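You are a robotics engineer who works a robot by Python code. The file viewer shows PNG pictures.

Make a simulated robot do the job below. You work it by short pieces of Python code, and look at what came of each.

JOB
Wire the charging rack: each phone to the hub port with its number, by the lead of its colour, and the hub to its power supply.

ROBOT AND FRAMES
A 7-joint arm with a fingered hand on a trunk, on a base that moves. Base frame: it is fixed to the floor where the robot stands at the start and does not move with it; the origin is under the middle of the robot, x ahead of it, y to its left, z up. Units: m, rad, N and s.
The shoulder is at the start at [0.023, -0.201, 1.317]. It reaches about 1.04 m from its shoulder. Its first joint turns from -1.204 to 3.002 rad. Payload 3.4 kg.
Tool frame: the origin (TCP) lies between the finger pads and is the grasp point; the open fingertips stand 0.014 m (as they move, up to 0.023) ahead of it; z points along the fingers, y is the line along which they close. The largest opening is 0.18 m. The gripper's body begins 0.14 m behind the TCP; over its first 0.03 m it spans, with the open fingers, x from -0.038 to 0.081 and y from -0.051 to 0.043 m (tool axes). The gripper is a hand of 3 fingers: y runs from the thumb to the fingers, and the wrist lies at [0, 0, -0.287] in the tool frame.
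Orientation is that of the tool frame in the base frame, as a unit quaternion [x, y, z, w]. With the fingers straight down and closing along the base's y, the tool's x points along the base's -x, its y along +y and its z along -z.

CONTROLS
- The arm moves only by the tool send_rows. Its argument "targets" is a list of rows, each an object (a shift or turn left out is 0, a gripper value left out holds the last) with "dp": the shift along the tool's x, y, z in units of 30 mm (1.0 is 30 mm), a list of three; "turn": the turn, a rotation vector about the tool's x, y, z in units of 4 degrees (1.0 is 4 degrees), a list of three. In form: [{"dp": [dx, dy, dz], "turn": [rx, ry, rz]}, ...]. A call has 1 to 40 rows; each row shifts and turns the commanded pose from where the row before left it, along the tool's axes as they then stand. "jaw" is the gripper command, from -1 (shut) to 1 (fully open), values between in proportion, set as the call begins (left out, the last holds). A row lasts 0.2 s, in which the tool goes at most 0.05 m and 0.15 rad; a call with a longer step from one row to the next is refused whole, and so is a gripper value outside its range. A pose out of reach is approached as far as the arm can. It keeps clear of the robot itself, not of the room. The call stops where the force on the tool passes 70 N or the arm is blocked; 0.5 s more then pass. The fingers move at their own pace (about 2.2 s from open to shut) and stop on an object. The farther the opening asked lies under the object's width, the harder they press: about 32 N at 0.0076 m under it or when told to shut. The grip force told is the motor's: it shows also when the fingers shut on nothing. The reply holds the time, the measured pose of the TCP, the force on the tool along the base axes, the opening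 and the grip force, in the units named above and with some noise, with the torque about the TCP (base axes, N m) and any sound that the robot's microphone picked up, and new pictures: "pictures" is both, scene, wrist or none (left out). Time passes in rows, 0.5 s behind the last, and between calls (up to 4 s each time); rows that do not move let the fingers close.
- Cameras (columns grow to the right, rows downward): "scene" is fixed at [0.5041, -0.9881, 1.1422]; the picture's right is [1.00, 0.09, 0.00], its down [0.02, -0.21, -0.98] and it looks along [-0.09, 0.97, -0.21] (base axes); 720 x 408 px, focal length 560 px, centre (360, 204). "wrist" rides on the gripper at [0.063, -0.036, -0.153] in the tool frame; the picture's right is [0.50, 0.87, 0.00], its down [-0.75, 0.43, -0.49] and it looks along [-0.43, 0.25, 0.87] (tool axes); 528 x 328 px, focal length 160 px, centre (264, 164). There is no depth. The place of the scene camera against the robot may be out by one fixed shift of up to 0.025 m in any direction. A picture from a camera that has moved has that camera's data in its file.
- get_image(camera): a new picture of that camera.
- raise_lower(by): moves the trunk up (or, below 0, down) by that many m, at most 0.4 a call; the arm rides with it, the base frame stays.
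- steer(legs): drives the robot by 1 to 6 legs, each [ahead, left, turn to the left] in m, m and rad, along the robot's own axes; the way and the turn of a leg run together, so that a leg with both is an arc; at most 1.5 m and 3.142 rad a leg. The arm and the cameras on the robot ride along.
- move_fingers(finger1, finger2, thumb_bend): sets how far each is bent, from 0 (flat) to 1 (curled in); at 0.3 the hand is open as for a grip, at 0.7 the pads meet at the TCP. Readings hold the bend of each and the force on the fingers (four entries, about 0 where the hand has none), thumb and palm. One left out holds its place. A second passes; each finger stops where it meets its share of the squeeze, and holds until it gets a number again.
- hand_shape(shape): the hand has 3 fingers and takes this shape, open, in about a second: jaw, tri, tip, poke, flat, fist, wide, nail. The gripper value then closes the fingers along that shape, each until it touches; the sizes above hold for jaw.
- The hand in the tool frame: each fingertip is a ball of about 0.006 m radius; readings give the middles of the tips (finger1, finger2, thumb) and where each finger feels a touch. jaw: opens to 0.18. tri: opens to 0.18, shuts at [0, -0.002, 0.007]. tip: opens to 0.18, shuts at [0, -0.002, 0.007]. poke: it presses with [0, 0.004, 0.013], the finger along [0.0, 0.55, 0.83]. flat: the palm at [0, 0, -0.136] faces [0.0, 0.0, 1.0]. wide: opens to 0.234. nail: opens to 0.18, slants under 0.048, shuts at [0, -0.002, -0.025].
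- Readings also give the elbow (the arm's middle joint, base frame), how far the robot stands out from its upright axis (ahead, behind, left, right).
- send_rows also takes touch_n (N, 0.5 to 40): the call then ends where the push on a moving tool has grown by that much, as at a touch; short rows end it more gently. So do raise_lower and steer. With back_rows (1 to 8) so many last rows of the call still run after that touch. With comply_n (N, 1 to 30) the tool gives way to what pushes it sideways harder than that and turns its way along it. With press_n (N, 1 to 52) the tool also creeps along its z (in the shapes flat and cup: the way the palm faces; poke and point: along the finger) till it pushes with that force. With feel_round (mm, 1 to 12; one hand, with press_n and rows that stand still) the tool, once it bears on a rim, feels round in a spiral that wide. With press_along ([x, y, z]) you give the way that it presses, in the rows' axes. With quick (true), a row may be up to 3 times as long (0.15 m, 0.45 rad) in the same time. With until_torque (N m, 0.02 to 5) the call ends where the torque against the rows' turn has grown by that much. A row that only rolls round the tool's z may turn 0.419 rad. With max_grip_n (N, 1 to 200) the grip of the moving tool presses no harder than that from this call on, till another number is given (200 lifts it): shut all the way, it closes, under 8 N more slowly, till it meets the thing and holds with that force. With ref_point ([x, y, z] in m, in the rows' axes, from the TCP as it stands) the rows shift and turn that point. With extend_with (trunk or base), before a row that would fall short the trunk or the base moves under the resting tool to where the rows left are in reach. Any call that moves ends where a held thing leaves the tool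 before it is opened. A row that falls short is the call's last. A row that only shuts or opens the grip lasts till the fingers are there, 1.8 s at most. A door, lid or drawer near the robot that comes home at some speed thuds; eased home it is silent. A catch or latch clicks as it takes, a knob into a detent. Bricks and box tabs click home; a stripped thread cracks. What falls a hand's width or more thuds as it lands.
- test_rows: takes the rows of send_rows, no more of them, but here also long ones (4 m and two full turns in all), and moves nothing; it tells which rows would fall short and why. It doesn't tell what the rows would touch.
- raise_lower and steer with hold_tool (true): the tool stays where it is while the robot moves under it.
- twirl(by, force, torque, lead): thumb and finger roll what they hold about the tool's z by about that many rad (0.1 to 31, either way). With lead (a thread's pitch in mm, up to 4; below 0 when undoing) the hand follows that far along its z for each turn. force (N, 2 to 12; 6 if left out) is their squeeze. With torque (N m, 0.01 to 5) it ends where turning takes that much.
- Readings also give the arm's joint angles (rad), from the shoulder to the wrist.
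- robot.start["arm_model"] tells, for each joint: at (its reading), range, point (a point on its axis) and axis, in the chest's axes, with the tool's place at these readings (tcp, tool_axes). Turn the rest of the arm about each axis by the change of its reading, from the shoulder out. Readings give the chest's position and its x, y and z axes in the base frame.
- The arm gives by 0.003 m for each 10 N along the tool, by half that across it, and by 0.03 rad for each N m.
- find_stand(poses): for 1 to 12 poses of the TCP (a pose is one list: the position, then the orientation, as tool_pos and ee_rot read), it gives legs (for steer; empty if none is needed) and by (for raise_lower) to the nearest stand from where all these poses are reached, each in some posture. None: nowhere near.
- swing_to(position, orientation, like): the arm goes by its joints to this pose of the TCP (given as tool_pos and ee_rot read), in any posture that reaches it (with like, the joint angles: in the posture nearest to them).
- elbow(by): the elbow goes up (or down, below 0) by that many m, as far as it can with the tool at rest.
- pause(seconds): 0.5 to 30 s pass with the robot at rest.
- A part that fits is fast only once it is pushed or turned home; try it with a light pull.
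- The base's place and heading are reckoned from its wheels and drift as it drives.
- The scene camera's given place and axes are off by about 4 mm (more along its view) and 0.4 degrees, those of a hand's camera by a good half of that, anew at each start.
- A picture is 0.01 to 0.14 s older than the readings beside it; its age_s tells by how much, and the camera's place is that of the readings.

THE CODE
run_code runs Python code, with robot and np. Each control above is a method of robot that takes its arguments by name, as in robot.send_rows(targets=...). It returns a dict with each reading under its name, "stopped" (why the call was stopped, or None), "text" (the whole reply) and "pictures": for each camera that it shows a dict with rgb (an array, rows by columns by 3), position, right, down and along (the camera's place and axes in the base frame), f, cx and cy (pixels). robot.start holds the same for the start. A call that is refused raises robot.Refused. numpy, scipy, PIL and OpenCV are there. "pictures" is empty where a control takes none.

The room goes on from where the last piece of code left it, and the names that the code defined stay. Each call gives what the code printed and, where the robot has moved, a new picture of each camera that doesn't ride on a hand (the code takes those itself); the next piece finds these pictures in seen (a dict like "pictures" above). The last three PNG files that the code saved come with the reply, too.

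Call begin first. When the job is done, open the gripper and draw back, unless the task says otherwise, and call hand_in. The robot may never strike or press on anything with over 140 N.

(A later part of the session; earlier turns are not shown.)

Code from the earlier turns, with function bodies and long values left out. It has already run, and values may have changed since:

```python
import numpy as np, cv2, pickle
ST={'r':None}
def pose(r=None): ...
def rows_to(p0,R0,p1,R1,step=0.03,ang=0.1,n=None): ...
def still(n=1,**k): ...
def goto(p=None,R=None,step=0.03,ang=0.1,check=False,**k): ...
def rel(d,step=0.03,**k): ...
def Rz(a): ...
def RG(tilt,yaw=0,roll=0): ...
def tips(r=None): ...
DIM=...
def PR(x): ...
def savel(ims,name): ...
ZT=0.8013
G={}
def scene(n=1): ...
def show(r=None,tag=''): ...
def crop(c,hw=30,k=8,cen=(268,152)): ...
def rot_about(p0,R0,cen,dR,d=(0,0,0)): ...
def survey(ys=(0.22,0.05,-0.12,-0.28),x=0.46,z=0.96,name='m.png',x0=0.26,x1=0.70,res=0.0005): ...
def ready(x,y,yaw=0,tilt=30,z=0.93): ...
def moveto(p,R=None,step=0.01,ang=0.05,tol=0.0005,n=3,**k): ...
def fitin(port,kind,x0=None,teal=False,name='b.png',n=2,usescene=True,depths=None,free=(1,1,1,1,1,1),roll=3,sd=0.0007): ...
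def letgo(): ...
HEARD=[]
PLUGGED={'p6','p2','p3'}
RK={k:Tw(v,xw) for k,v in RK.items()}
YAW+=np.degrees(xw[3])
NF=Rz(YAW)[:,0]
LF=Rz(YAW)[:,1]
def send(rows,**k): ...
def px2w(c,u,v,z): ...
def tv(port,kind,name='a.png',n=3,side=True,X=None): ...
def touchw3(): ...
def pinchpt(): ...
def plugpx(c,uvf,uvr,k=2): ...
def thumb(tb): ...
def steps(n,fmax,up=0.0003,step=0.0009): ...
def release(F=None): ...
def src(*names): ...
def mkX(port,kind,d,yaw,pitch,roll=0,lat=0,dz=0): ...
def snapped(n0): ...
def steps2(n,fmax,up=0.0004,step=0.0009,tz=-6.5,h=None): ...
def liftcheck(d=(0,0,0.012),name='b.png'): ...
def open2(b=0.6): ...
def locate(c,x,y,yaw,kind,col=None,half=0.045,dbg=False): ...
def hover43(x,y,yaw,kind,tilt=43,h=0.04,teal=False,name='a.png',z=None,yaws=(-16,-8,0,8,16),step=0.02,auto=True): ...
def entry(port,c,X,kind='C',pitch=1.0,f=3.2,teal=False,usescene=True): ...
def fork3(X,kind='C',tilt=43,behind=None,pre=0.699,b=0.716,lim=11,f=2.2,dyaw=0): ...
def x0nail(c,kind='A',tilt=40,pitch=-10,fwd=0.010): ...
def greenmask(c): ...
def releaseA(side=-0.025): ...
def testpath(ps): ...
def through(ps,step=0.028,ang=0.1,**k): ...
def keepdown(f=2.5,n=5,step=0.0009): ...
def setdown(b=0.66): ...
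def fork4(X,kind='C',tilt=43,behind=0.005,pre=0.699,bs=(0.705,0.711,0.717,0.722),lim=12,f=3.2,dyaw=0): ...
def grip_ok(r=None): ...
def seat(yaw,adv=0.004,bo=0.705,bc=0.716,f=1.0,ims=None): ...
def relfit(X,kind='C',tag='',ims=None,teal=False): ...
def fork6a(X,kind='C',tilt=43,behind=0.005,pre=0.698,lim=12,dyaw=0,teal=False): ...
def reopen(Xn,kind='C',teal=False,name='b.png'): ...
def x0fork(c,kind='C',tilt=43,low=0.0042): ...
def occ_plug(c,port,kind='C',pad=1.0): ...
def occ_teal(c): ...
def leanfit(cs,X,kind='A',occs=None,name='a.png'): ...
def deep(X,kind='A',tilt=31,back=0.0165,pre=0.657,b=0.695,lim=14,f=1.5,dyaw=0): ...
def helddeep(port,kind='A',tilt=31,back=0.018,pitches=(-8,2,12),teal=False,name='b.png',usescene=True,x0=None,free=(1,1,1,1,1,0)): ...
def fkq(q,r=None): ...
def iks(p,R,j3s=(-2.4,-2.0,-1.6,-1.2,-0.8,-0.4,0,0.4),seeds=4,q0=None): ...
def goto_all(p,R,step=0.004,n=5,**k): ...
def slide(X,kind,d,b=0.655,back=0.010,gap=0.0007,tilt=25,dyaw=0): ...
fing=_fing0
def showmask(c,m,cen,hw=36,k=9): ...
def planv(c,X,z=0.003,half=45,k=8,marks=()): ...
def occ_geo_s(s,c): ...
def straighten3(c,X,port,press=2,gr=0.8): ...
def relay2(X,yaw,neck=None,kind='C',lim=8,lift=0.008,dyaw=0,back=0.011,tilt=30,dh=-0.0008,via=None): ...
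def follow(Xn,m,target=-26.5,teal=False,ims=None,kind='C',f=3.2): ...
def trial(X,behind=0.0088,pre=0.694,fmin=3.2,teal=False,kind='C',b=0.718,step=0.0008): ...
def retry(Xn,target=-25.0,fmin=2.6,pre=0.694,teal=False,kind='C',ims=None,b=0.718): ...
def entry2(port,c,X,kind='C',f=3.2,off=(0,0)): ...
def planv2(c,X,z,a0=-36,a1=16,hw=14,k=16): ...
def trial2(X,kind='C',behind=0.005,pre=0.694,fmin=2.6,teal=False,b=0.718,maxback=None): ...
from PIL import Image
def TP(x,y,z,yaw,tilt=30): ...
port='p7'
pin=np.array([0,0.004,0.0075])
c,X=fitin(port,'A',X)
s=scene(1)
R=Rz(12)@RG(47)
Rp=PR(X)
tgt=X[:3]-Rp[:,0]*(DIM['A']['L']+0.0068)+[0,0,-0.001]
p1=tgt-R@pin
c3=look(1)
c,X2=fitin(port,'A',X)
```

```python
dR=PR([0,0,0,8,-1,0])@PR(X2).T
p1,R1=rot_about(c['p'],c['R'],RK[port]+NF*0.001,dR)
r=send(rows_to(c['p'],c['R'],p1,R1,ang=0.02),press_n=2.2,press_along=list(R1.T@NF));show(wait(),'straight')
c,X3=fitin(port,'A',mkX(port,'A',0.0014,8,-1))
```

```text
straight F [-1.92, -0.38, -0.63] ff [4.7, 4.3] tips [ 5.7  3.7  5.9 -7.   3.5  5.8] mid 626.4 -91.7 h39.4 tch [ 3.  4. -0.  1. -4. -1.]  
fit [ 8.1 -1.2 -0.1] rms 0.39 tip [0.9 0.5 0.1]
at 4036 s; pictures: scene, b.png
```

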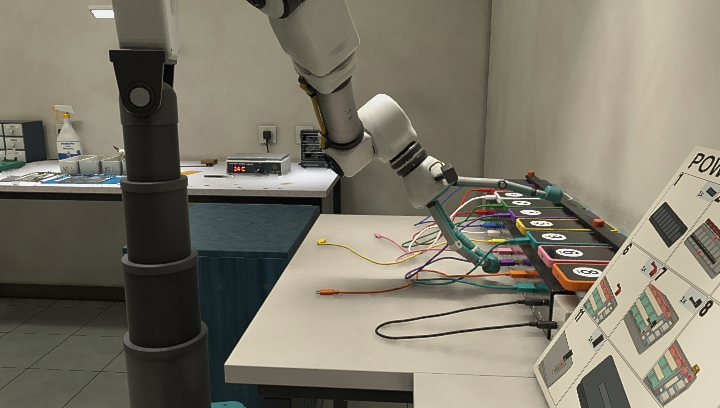

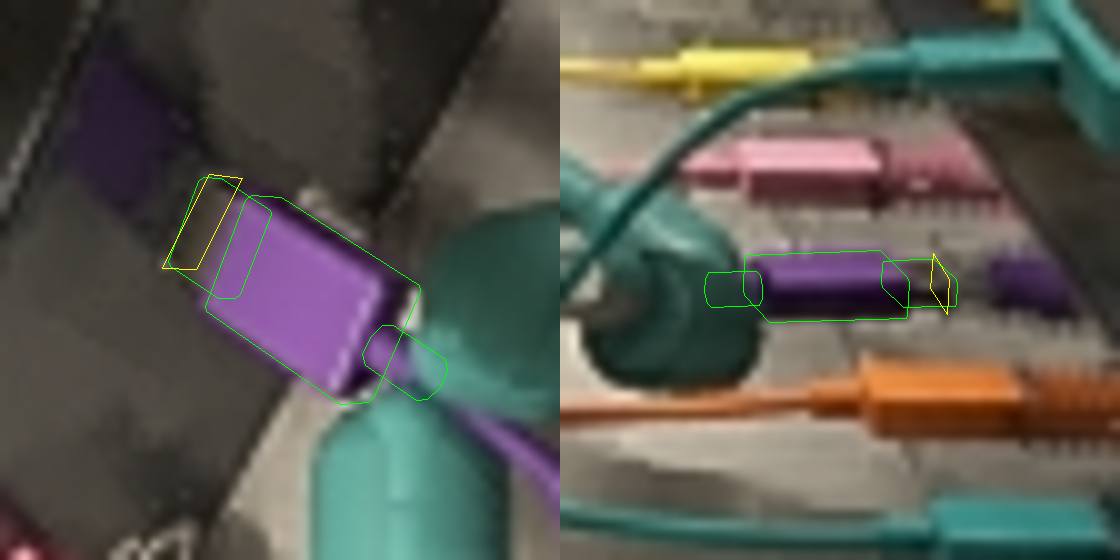

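```python
dR=Rz(-6)
p1,R1=rot_about(c['p'],c['R'],RK[port]+NF*0.001,dR);p1=p1-LF*0.0005
r=send(rows_to(c['p'],c['R'],p1,R1,ang=0.02),press_n=2.2,press_along=list(R1.T@NF));show(wait(),'straight')
c,X3=fitin(port,'A',mkX(port,'A',0.0014,2,-1))
c=tv(port,'A')
```

```text
straight F [-2.3, -0.23, 0.17] ff [5.1, 4.5] tips [ 5.7  3.7  5.9 -7.   3.5  5.8] mid 626.6 -87.9 h38.2 tch [ 3.  3. -1.  1. -4. -0.]  
fit [ 2.5 -1.5  0.1] rms 0.38 tip [1.1 0.6 0.1]
at 4039 s; pictures: scene, b.png, a.png
```

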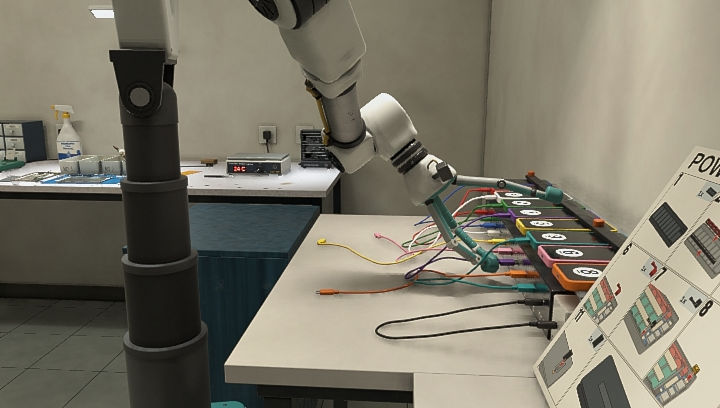

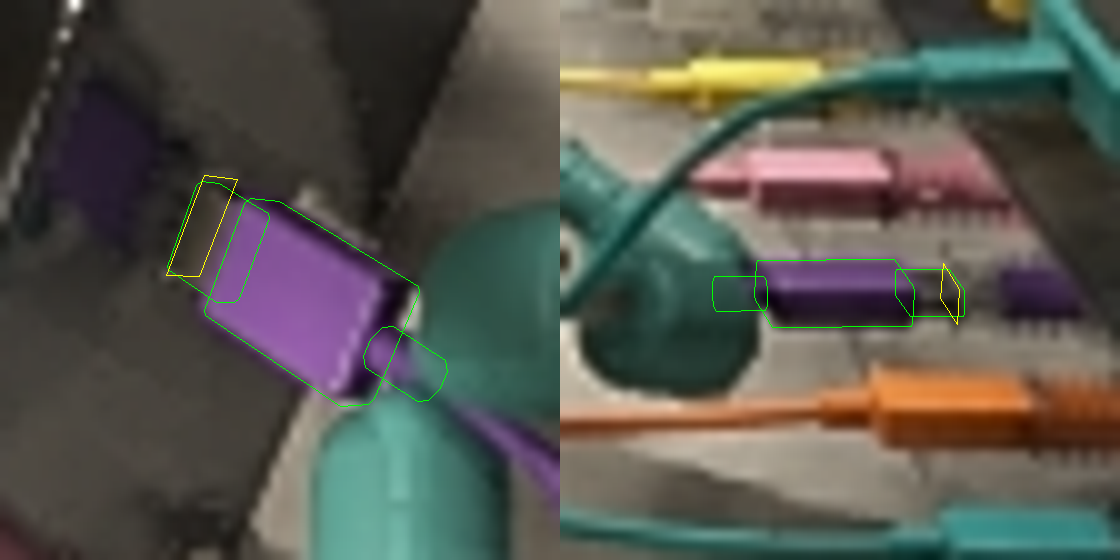

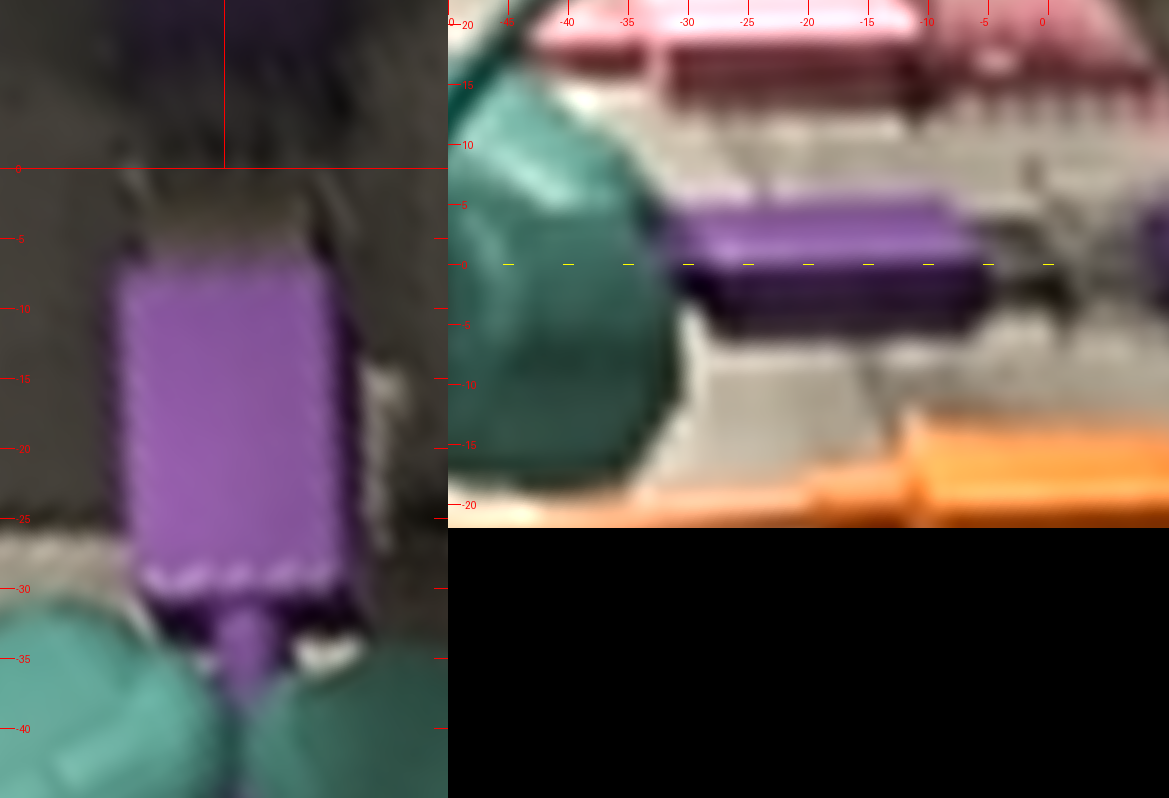

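```python
ok=steps2(10,7.5,up=0.0003,h=RK[port][2],step=0.001)
c=tv(port,'A')
```

```text
q0 F [-2.36, 0.1, 0.0] ff [5.0, 4.6] tips [ 5.7  3.7  5.9 -7.   3.5  5.8] mid 627.0 -88.9 h38.7 tch [ 2.  4. -1.  1. -4. -2.]  
q1 F [-3.71, -0.42, 0.2] ff [5.5, 4.8] tips [ 5.7  3.7  5.9 -5.7  5.5  5.7] mid 626.5 -89.2 h39.1 tch [ 2.  2. -1.  2. -3. -1.]  
q2 F [-3.98, -0.55, 0.41] ff [5.6, 4.9] tips [ 6.2  5.1  5.6 -5.7  5.5  5.7] mid 626.2 -89.9 h39.3 tch [ 3.  2. -0.  3. -3. -1.]  
q3 F [-5.42, -0.74, 0.39] ff [6.1, 5.1] tips [ 6.2  5.1  5.6 -5.7  5.5  5.7] mid 626.7 -88.9 h39.9 tch [ 3.  3. -1.  1. -3. -2.]  
q4 F [-5.47, -0.66, 0.08] ff [6.4, 5.2] tips [ 6.2  5.1  5.6 -6.1  6.2  6. ] mid 627.0 -88.6 h39.7 tch [ 3.  3. -1.  2. -4. -1.]  
q5 F [-7.06, -0.26, -0.01] ff [4.6, 6.9] tips [ 5.9  4.2  5.6 -7.9  2.9  6.2] mid 628.0 -88.8 h41.5 tch [ 2.  3. -1.  2. -3. -1.]  
q6 F [-8.33, 0.14, 0.1] ff [4.5, 7.7] tips [ 5.9  5.3  6.  -6.7  3.7  6.3] mid 629.3 -88.8 h40.9 tch [ 3.  4. -1.  3. -2. -2.]
at 4046 s; pictures: scene, a.png
```

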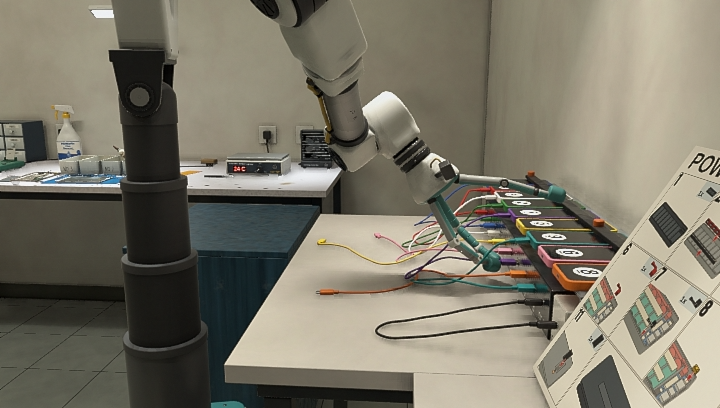

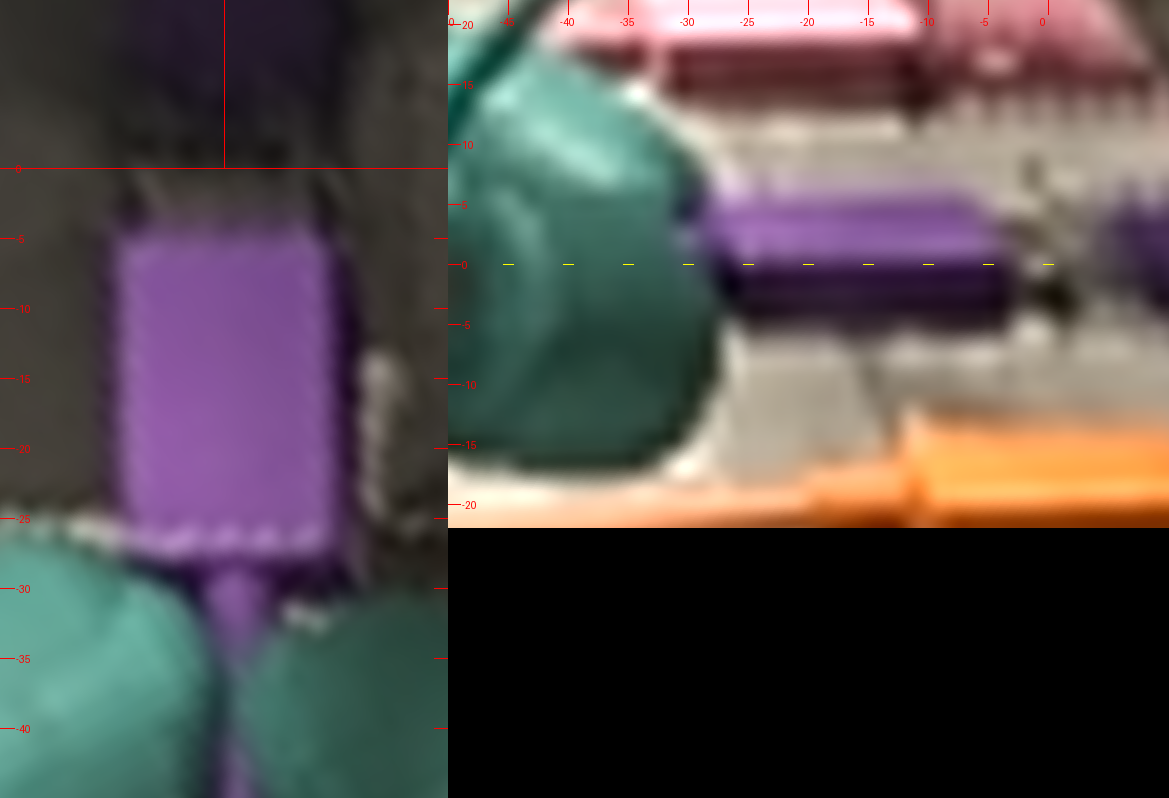

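```python
ok=steps2(18,13,up=0.0003,h=RK[port][2],step=0.001)
if ok: steps2(3,10.8)
c=tv(port,'A')
```

```text
q0 F [-9.34, 0.2, -0.3] ff [4.8, 8.4] tips [ 5.9  5.3  6.  -6.7  3.7  6.3] mid 629.8 -88.1 h40.8 tch [ 3.  4. -1.  3. -2. -3.]  
q1 F [-9.77, -0.24, -0.25] ff [4.6, 8.7] tips [ 5.9  5.3  6.  -6.4  4.9  6. ] mid 628.7 -88.7 h38.9 tch [ 4.  4. -0.  4. -1. -2.]  
q2 F [-10.39, -0.07, -0.16] ff [4.6, 9.4] tips [ 5.6  5.4  5.7 -6.4  4.9  6. ] mid 629.7 -89.0 h38.8 tch [ 2.  3. -1.  3. -1. -2.]  
   >> heard: snap
q3 F [-7.94, 0.31, -0.48] ff [3.9, 7.3] tips [ 6.   4.4  5.9 -6.9  4.   5.5] mid 634.0 -87.5 h40.8 tch [ 2.  4. -1.  3. -2. -2.]  
SNAP
q0 F [-7.96, 0.03, -0.13] ff [4.0, 7.9] tips [ 6.   4.4  5.9 -6.9  4.   5.5] mid 634.4 -87.6 h40.9 tch [ 2.  4. -1.  4. -1. -2.]  
q1 F [-9.79, 0.71, -0.86] ff [4.2, 8.9] tips [ 6.2  5.7  5.9 -6.9  4.7  6.8] mid 633.9 -88.6 h40.9 tch [ 3.  5. -1.  3. -1. -1.]  
q2 F [-9.85, 0.22, -0.26] ff [4.5, 9.3] tips [ 6.2  5.7  5.9 -6.9  4.7  6.8] mid 634.2 -88.5 h40.7 tch [ 3.  4. -1.  2. -1. -3.]
at 4052 s; pictures: scene, a.png
```

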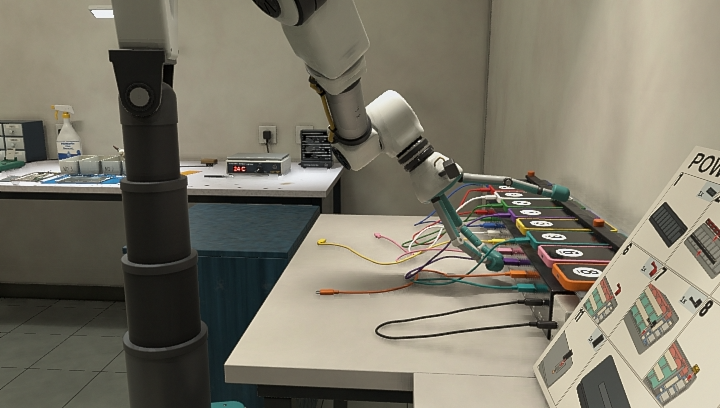

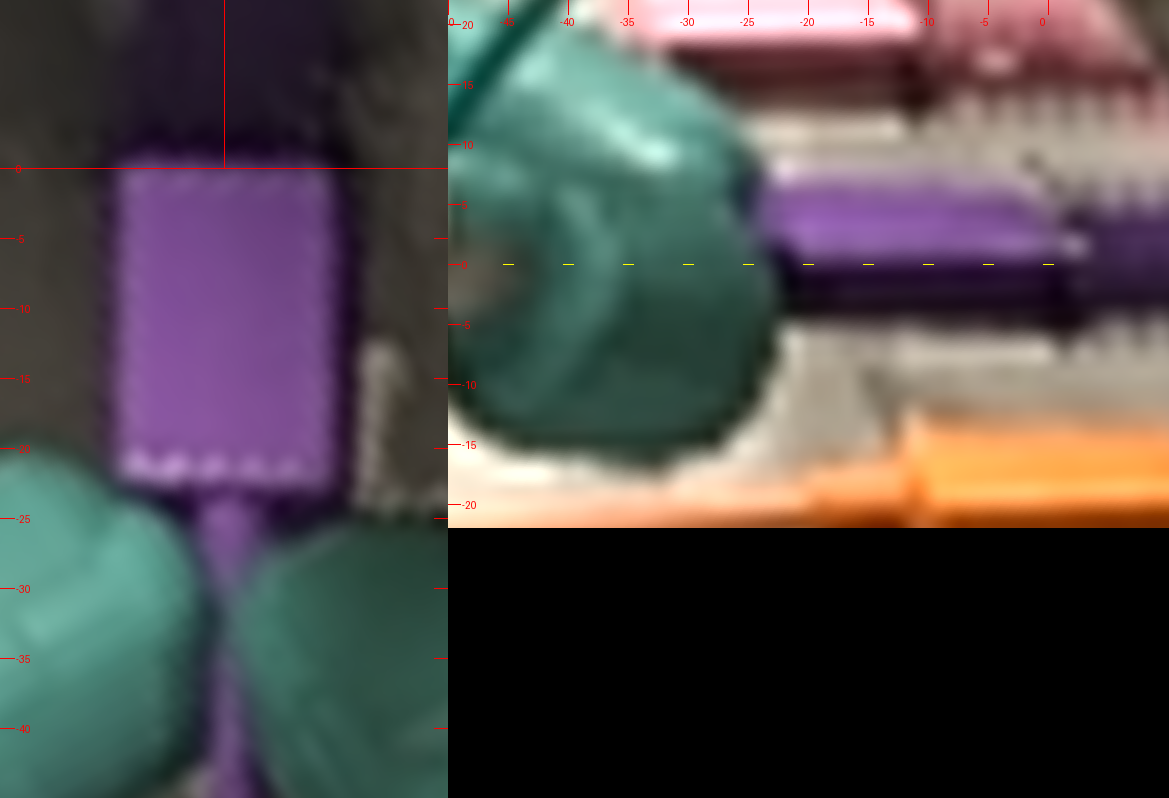

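```python
releaseA();PLUGGED.add('p7')
rel([-0.012,0,0.03],step=0.008);still(1)
c=tv(port,'A')
rel([-0.03,0,0.05],step=0.015)
survey((0.1,-0.05,-0.2),x=0.47,z=1.0)
s=scene(1);savel([crop(s,130,4,cen=(420,280))],'s.png')
```

```text
eased F [-4.2, 0.59, -0.64] ff [2.7, 4.1] tips [ 4.7  2.7  6.  -7.9  1.6  6.2] mid 633.9 -88.4 h41.3 tch [ 4.  4.  0.  1. -3. -2.]
at 4073 s; pictures: scene, a.png, m.png, s.png
```

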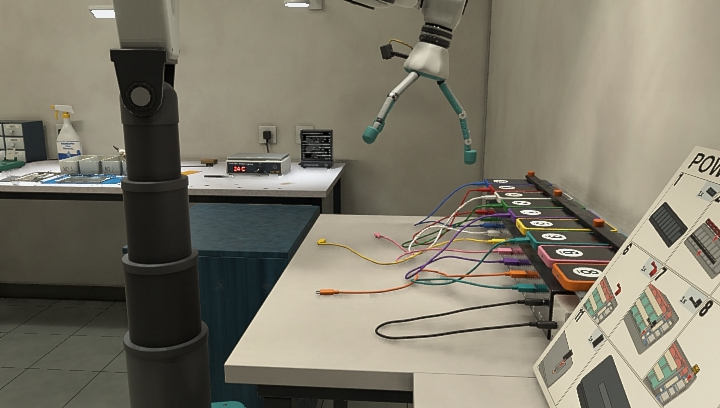

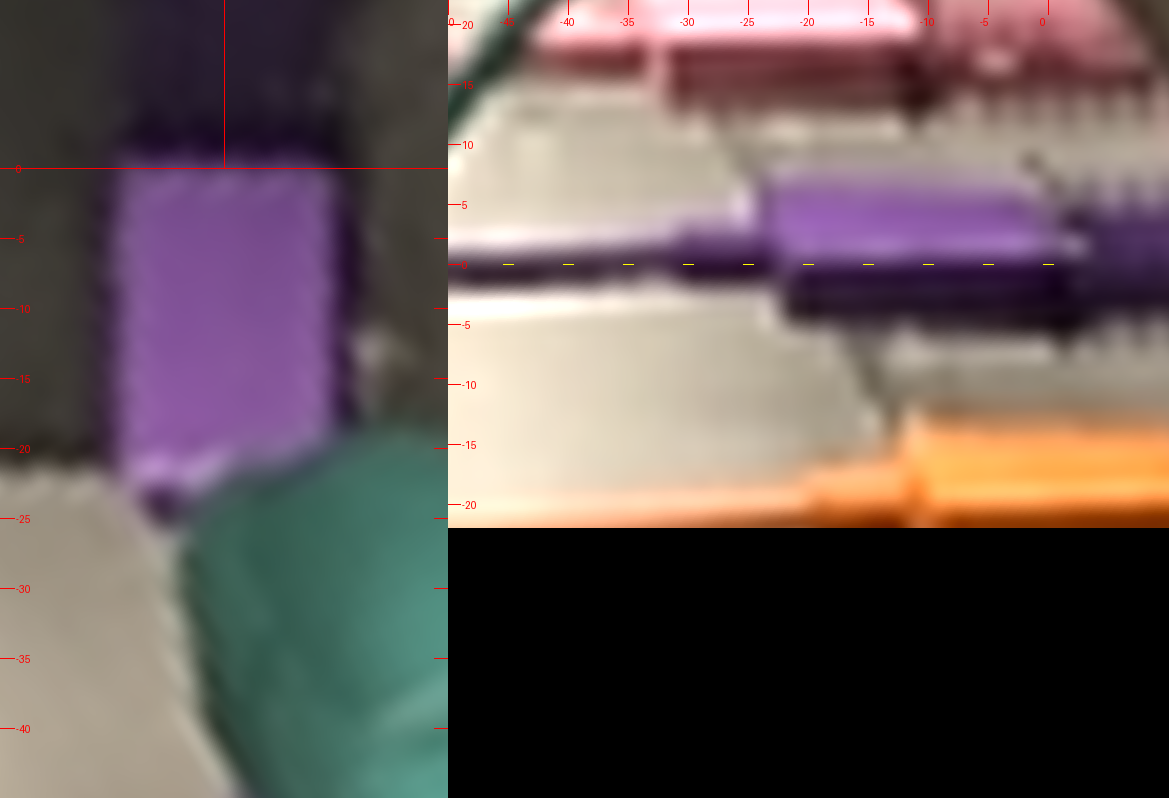

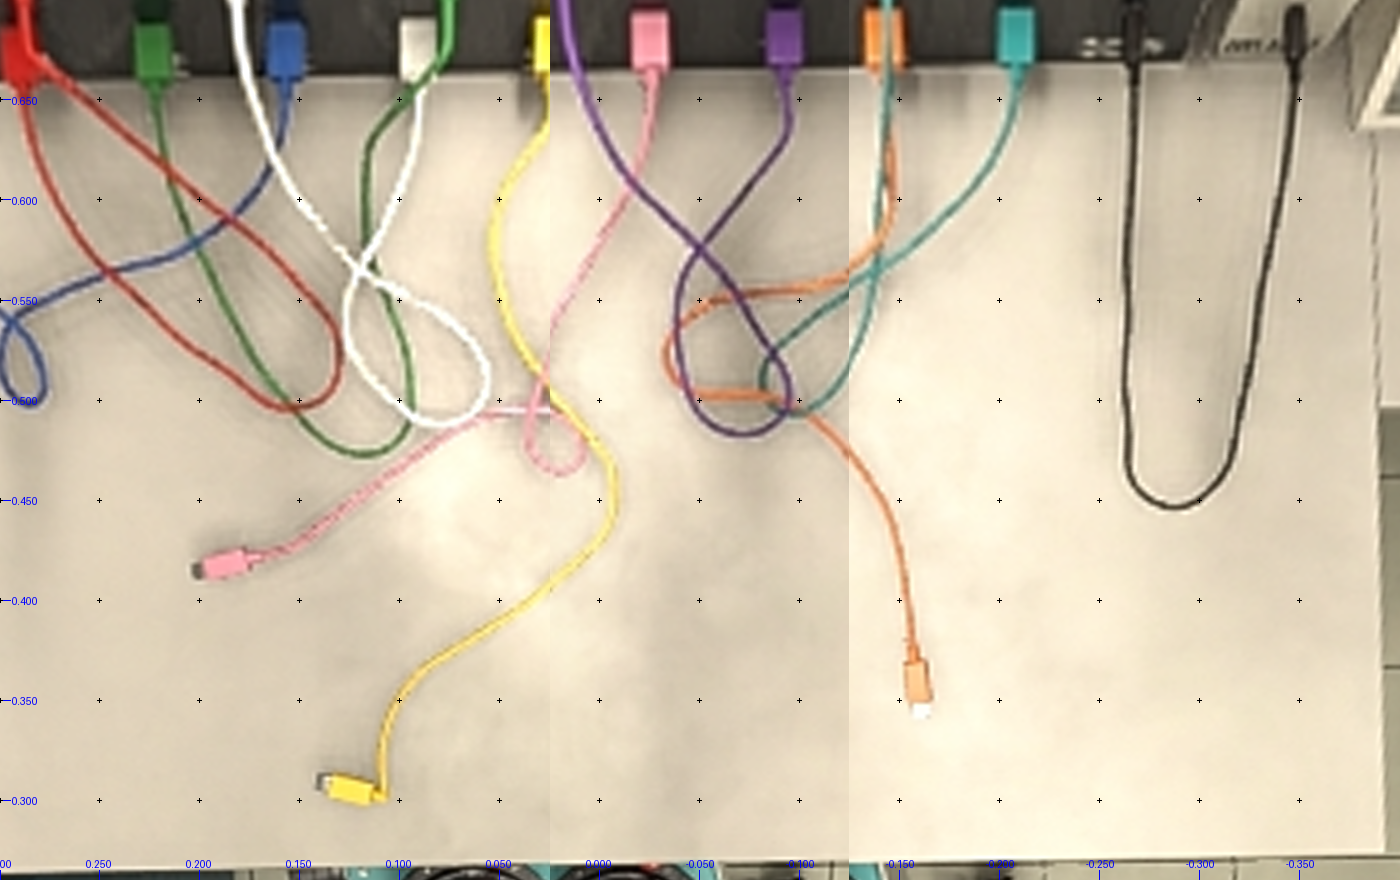

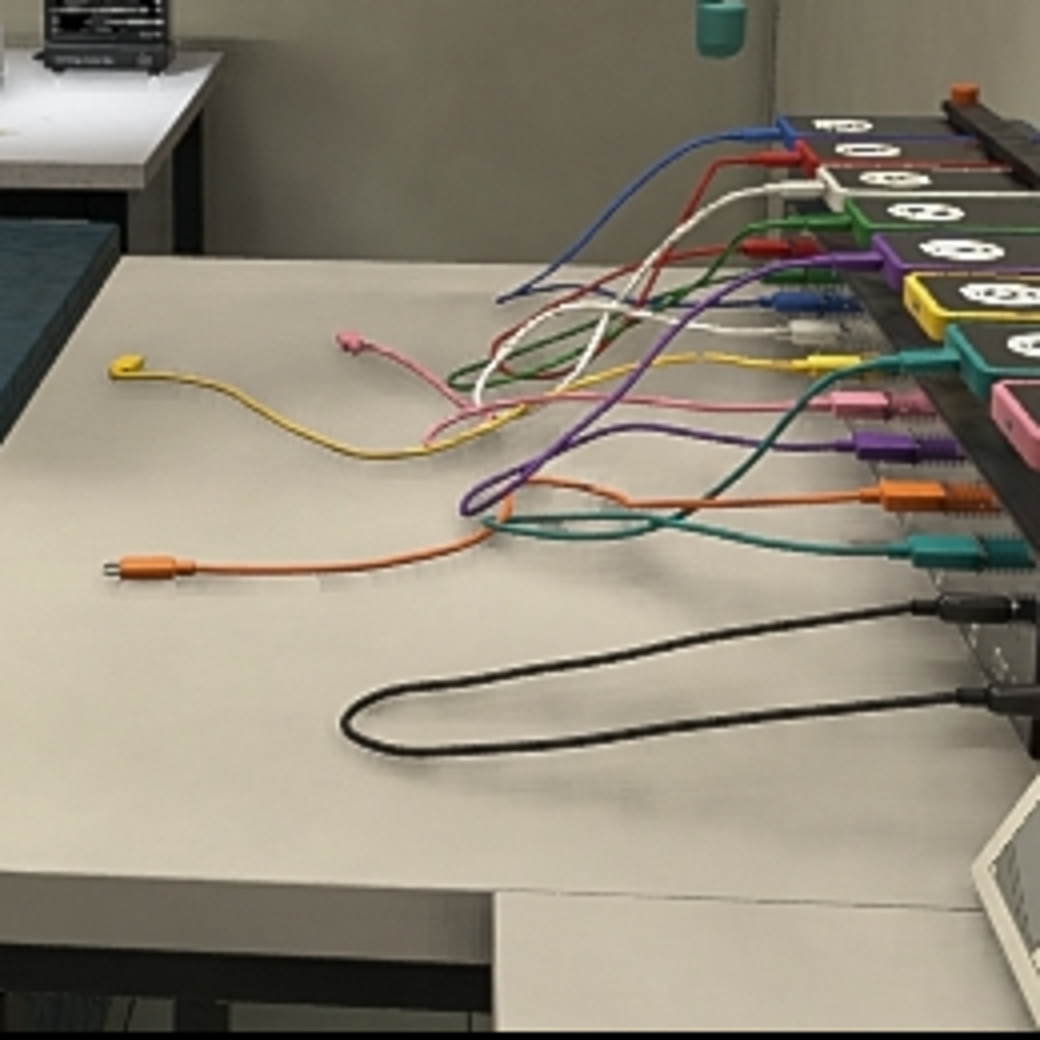

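```python
G['col']='orange'
ready(0.40,-0.16,-110,30,0.94);thumb(0.0)
R=RG(43,-174)
print(testpath([(np.array([0.39,-0.16,0.90]),RG(43,-150)),(np.array([0.38,-0.158,0.85]),R),(np.array([0.375,-0.158,0.812]),R)]))
print(ST['r']['joint angles'],ST['r']['elbow'])
```

```text
(6, 'every row is in reach\nfingertips at the last pose, as now bent (base frame): [[0.378, -0.132, 0.796], [0.383, -0.182, 0.797], [0.285, -0.167, 0.917]]')
[1.194, 0.874, -1.758, 2.187, 1.292, -1.82, 0.426] [0.3769, -0.3631, 1.2998]
at 4088 s; pictures: scene
```

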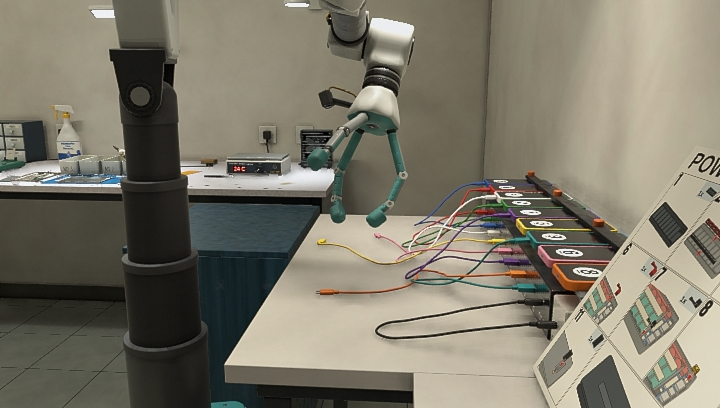

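```python
goto(np.array([0.39,-0.16,0.90]),RG(43,-165),step=0.02,ang=0.1)
X=hover43(0.36,-0.158,-174,'C')
print(ST['r']['elbow'])
c=G['c'];savel([planv(c,X)],'p.png')
```

```text
blob [ 0.3609 -0.1579] -169.7 area 1.45
plug [   0.3501   -0.1597    0.8042 -172.1462    0.        0.    ] rms 0.38 mid [ 0.3601 -0.1583  0.8042] joints [1.012, 0.822, -1.597, 1.569, 1.77, -1.614, 0.873]
[0.3663, -0.353, 1.2538]
at 4092 s; pictures: scene, a.png, p.png
```

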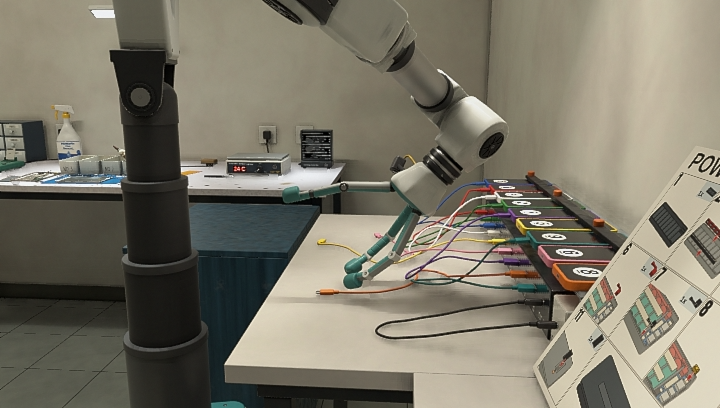

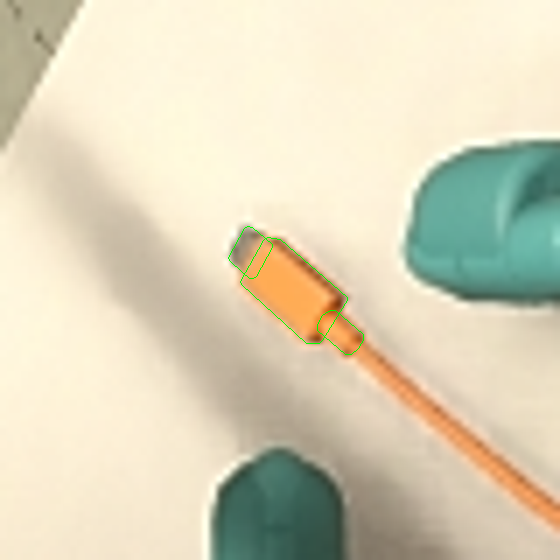

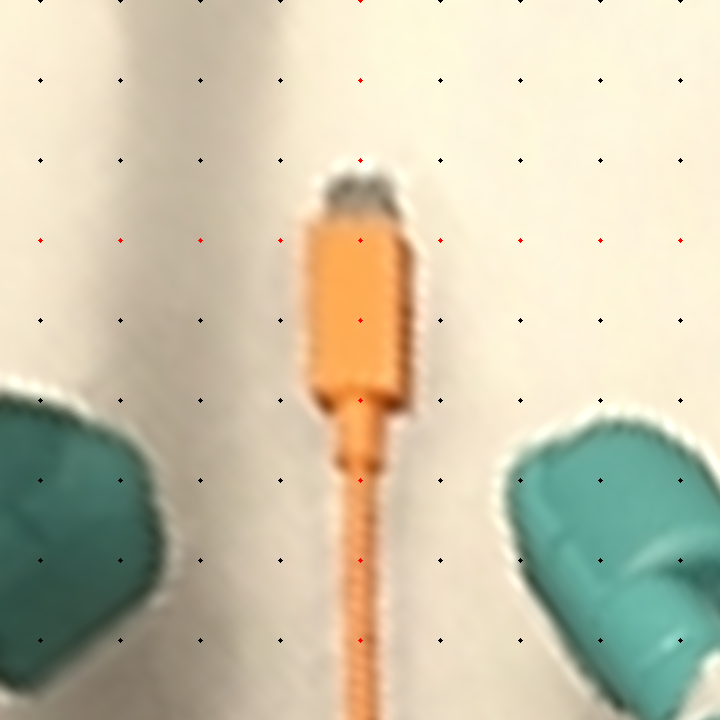

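```python
Xn,ok=trial2(X,behind=0.005,pre=0.694,fmin=2.6)
```

```text
above: mid in plug [-24.5  -0.   15.2] dyaw 0 moved -0.9 | sep 15.8 off -0.8 h 16.2 Fz -0.2 ff [0.1, 0.0]
touch: mid in plug [-27.5  -0.8   6.8] dyaw 2 moved 2.9 | sep 14.7 off -1.3 h 5.9 Fz 1.4 ff [1.3, 1.0]
d0 F [-0.1, 0.09, 0.63] ff [0.9, 0.5] tips [ 6.9  5.5  7.6 -7.4  3.9  7.3] mid 374.1 -156.5 h5.9 tch [-2. -3. -6.  0.  4. -3.]  
d1 F [-0.06, -1.02, 3.13] ff [0.6, 3.8] tips [ 8.3  4.5  6.7 -7.4  3.7  7.3] mid 376.3 -156.8 h6.4 tch [-1. -4. -6. -2.  3. -6.]  
down: mid in plug [-26.8   0.7   6.1] dyaw 6 moved -0.5 | sep 15.7 off 0.5 h 6.4 Fz 3.1 ff [0.6, 3.8]
closed F [0.29, 0.04, 1.14] ff [6.5, 5.9] tips [ 5.7  1.9  6.2 -5.2  1.7  5.4] mid 375.6 -155.6 h7.6 tch [-2. -3. -6. -3.  3. -6.]  
ok True
closed: mid in plug [-28.2   0.7   4.7] dyaw -3 moved 1.3 | sep 10.9 off 0.2 h 7.6 Fz 1.1 ff [6.5, 5.9]
lift F [-0.09, 0.27, -0.12] ff [7.3, 7.2] tips [ 4.3  2.4  6.  -5.1  2.8  6. ] mid 376.3 -156.7 h16.9 tch [-1. -2. -6. -3.  2. -6.]
at 4109 s; pictures: scene, a.png, b.png
```

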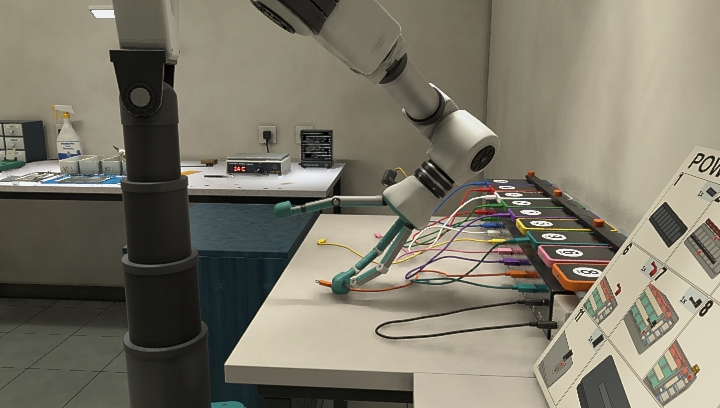

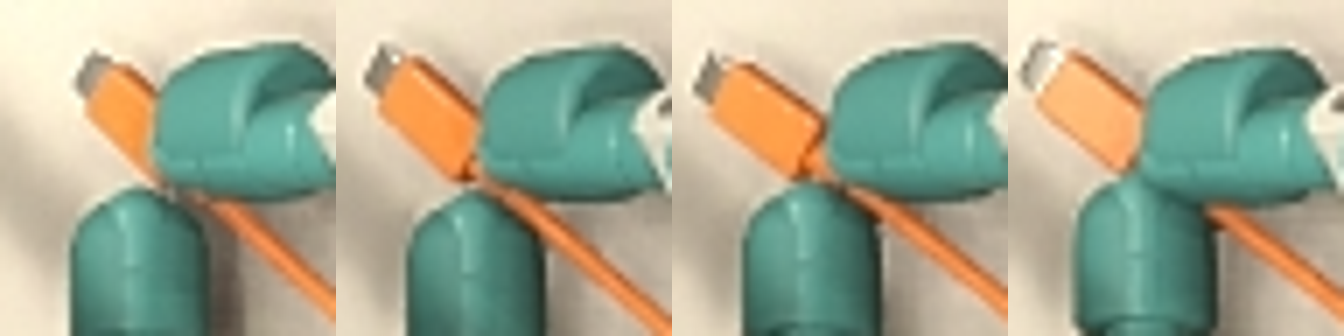

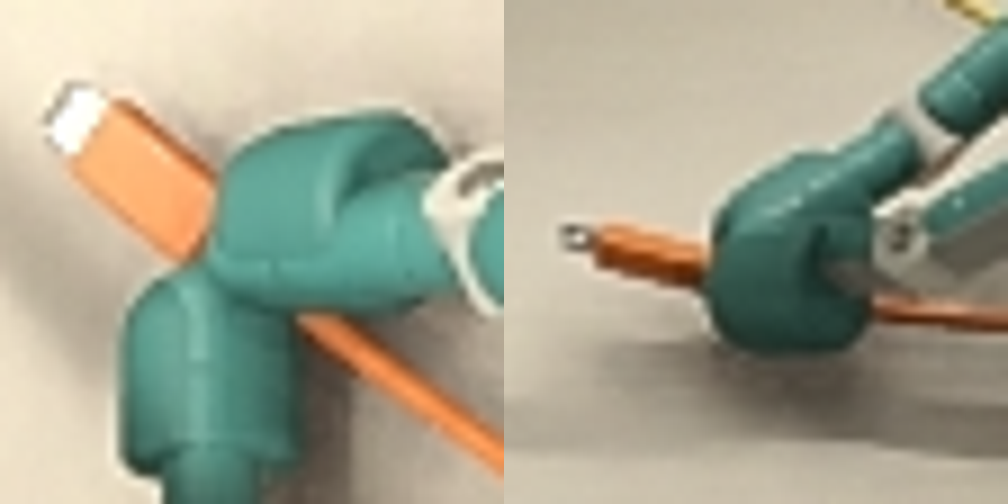

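```python
def TN(x,y,z,yaw,tilt=43):
    R=RG(tilt,yaw);return (np.array([x,y,z])-R@np.array([0,0.0025,0.006]),R)
ps=[TN(0.38,-0.165,0.845,-165),TN(0.39,-0.19,0.86,-130),TN(0.43,-0.24,0.875,-80),TN(0.50,-0.28,0.895,-30)]
t=testpath(ps+[TN(0.57,-0.31,0.905,0),TN(0.645,-0.317,0.903,YAW)]);print(t)
if 'every row' in t[1]:
    through(ps,step=0.009,ang=0.07);show(wait(),'mid')
c=look(1);s=scene(1)
Image.fromarray(c['rgb']).resize((1584,984),Image.LANCZOS).save('w.png')
savel([crop(s,130,4,cen=(450,270))],'s.png');print(ST['r']['joint angles'],ST['r']['elbow'])
```

```text
(16, 'every row is in reach\nfingertips at the last pose, as now bent (base frame): [[0.644, -0.32, 0.906], [0.644, -0.311, 0.906], [0.733, -0.314, 1.017]]')
rows 39
!! stopped in row 16: the held thing left the tool; the commanded pose is now the measured one
mid F [-0.05, 0.02, 0.37] ff [0.0, 0.0] tips [-0.8  7.3  4.2  1.4 -2.8  2.4] mid 392.3 -189.5 h62.7 tch [nan nan nan nan nan nan]  
[1.094, 0.75, -1.785, 1.81, 1.435, -1.822, 0.513] [0.3816, -0.3275, 1.2603]
at 4113 s; pictures: scene, w.png, s.png
```

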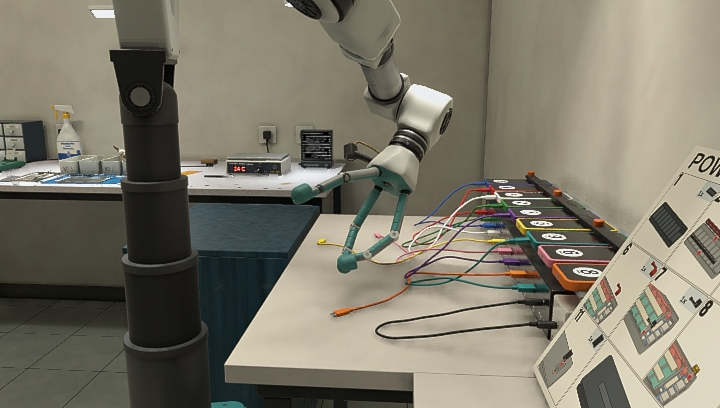

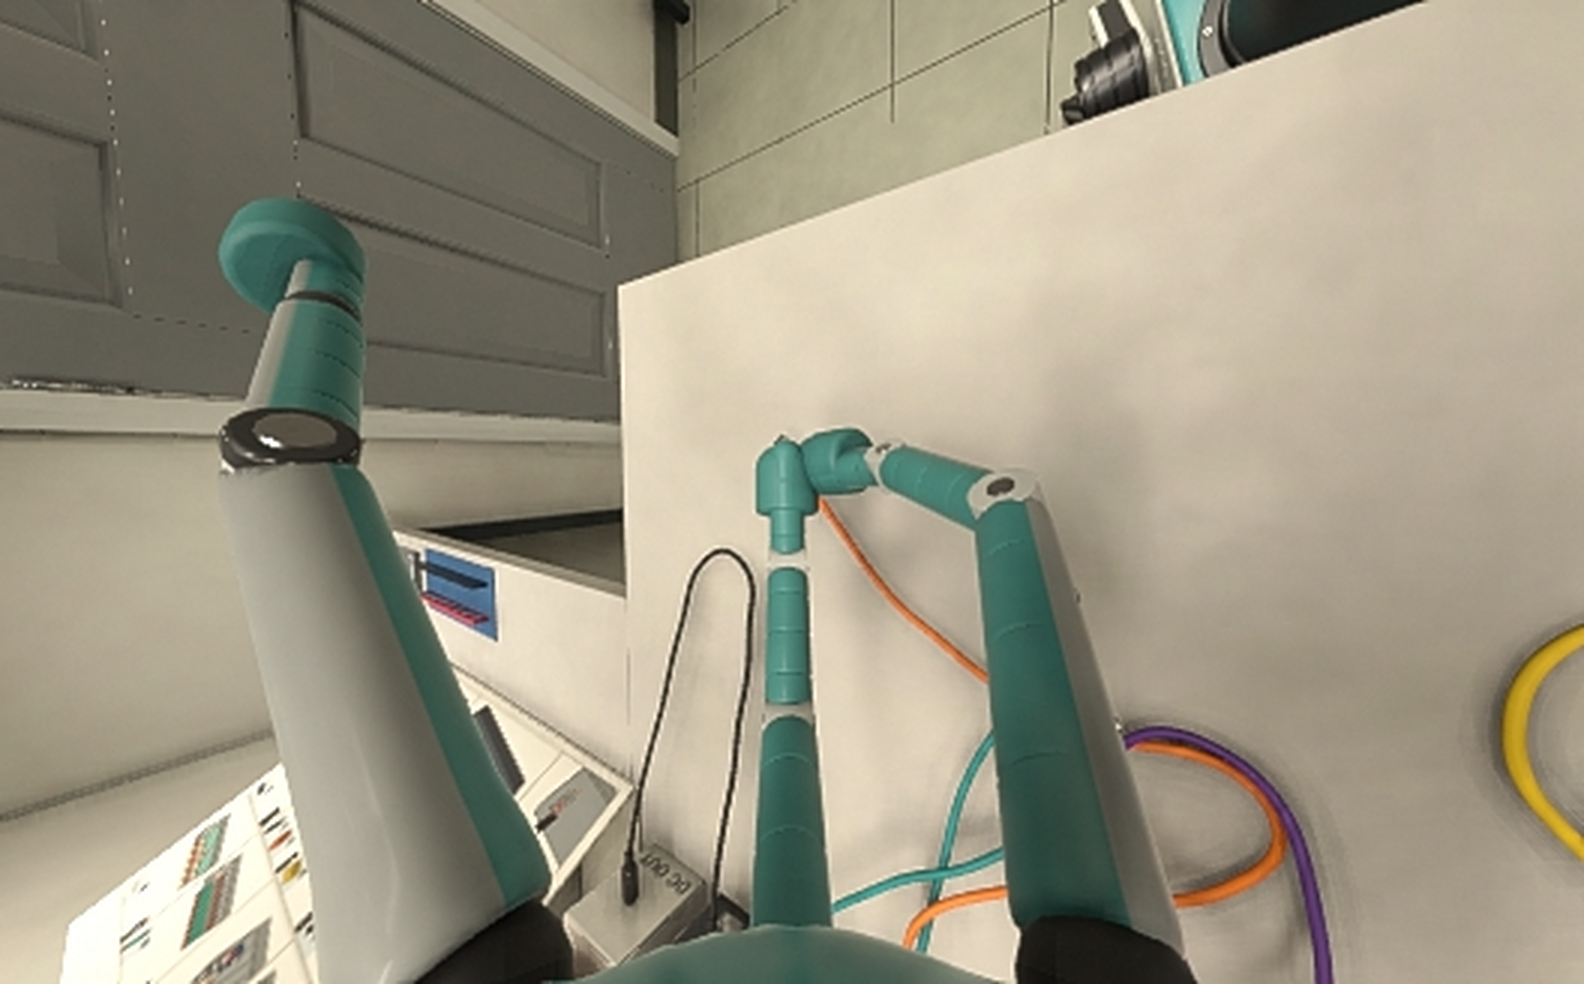

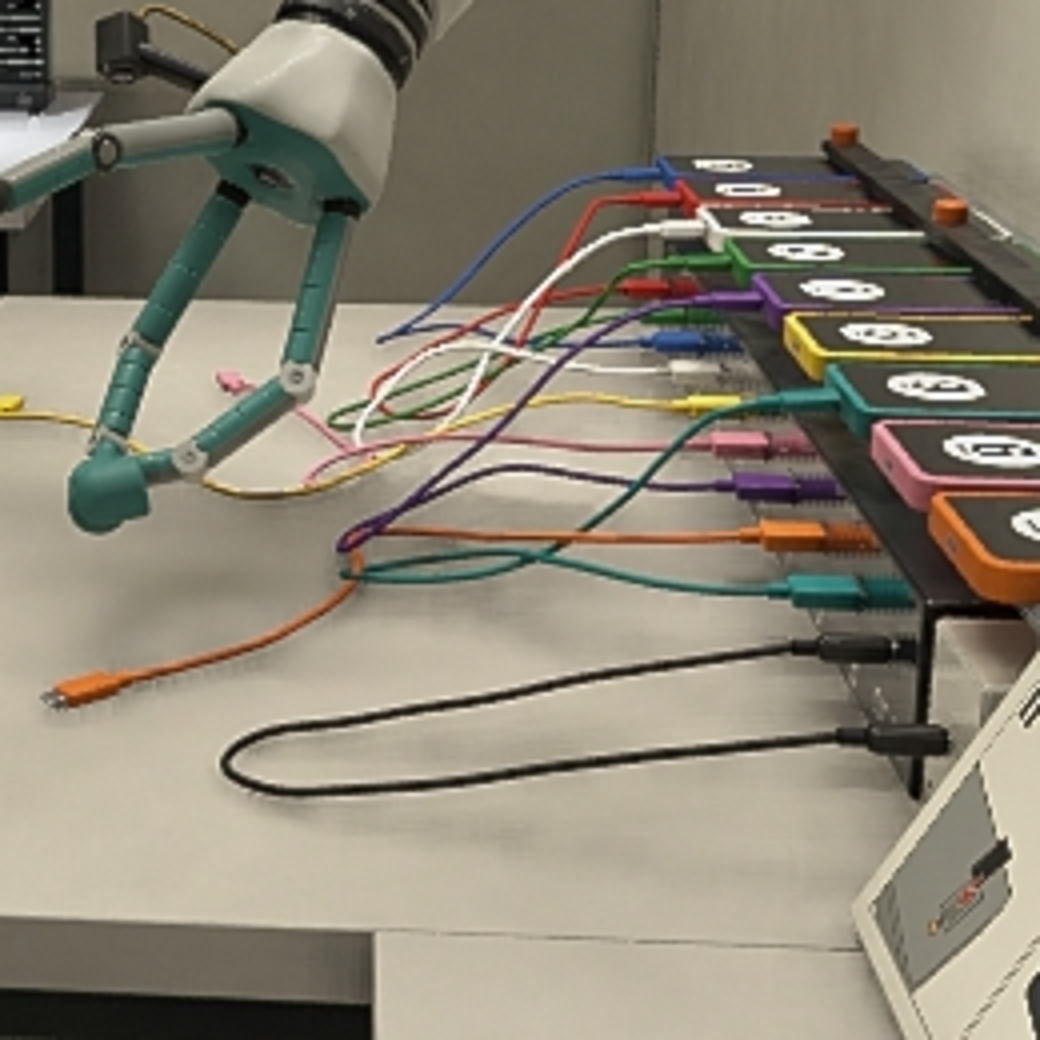

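```python
print(HEARD[-3:])
open2()
s=scene(1);print(px2w(s,342,312,ZT+0.003))
X=hover43(0.39,-0.215,-135,'C')
c=G['c'];savel([planv(c,X)],'p.png')
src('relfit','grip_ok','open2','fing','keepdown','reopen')
```

```text
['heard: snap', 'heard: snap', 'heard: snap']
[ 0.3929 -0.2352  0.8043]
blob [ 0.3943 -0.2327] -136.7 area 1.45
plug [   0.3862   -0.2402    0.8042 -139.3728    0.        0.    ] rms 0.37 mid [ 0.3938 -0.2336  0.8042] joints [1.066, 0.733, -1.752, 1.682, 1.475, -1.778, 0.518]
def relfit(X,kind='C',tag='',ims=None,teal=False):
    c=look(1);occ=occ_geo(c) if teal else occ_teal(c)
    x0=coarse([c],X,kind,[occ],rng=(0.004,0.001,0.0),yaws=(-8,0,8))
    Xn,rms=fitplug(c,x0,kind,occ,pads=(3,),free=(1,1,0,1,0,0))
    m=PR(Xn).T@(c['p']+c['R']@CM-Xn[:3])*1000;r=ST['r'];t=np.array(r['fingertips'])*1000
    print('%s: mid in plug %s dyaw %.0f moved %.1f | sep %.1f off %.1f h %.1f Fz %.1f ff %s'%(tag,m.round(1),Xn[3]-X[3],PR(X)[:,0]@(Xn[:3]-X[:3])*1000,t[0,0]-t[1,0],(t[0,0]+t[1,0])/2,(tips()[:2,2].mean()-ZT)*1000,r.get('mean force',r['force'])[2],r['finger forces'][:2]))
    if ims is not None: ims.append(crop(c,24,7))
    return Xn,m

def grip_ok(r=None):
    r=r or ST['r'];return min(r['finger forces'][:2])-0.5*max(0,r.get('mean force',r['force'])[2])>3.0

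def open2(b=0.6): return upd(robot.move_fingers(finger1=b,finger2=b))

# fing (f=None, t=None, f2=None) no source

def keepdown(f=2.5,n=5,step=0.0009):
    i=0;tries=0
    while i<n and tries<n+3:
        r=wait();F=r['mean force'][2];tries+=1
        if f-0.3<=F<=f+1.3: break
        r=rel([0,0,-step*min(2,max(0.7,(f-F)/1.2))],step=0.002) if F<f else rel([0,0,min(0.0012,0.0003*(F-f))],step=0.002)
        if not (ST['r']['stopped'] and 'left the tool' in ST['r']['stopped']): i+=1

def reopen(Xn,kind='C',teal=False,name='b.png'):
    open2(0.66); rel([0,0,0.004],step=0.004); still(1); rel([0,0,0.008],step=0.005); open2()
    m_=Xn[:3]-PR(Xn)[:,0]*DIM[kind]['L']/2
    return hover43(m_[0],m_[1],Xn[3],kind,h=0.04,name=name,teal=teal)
at 4116 s; pictures: scene, a.png, p.png
```

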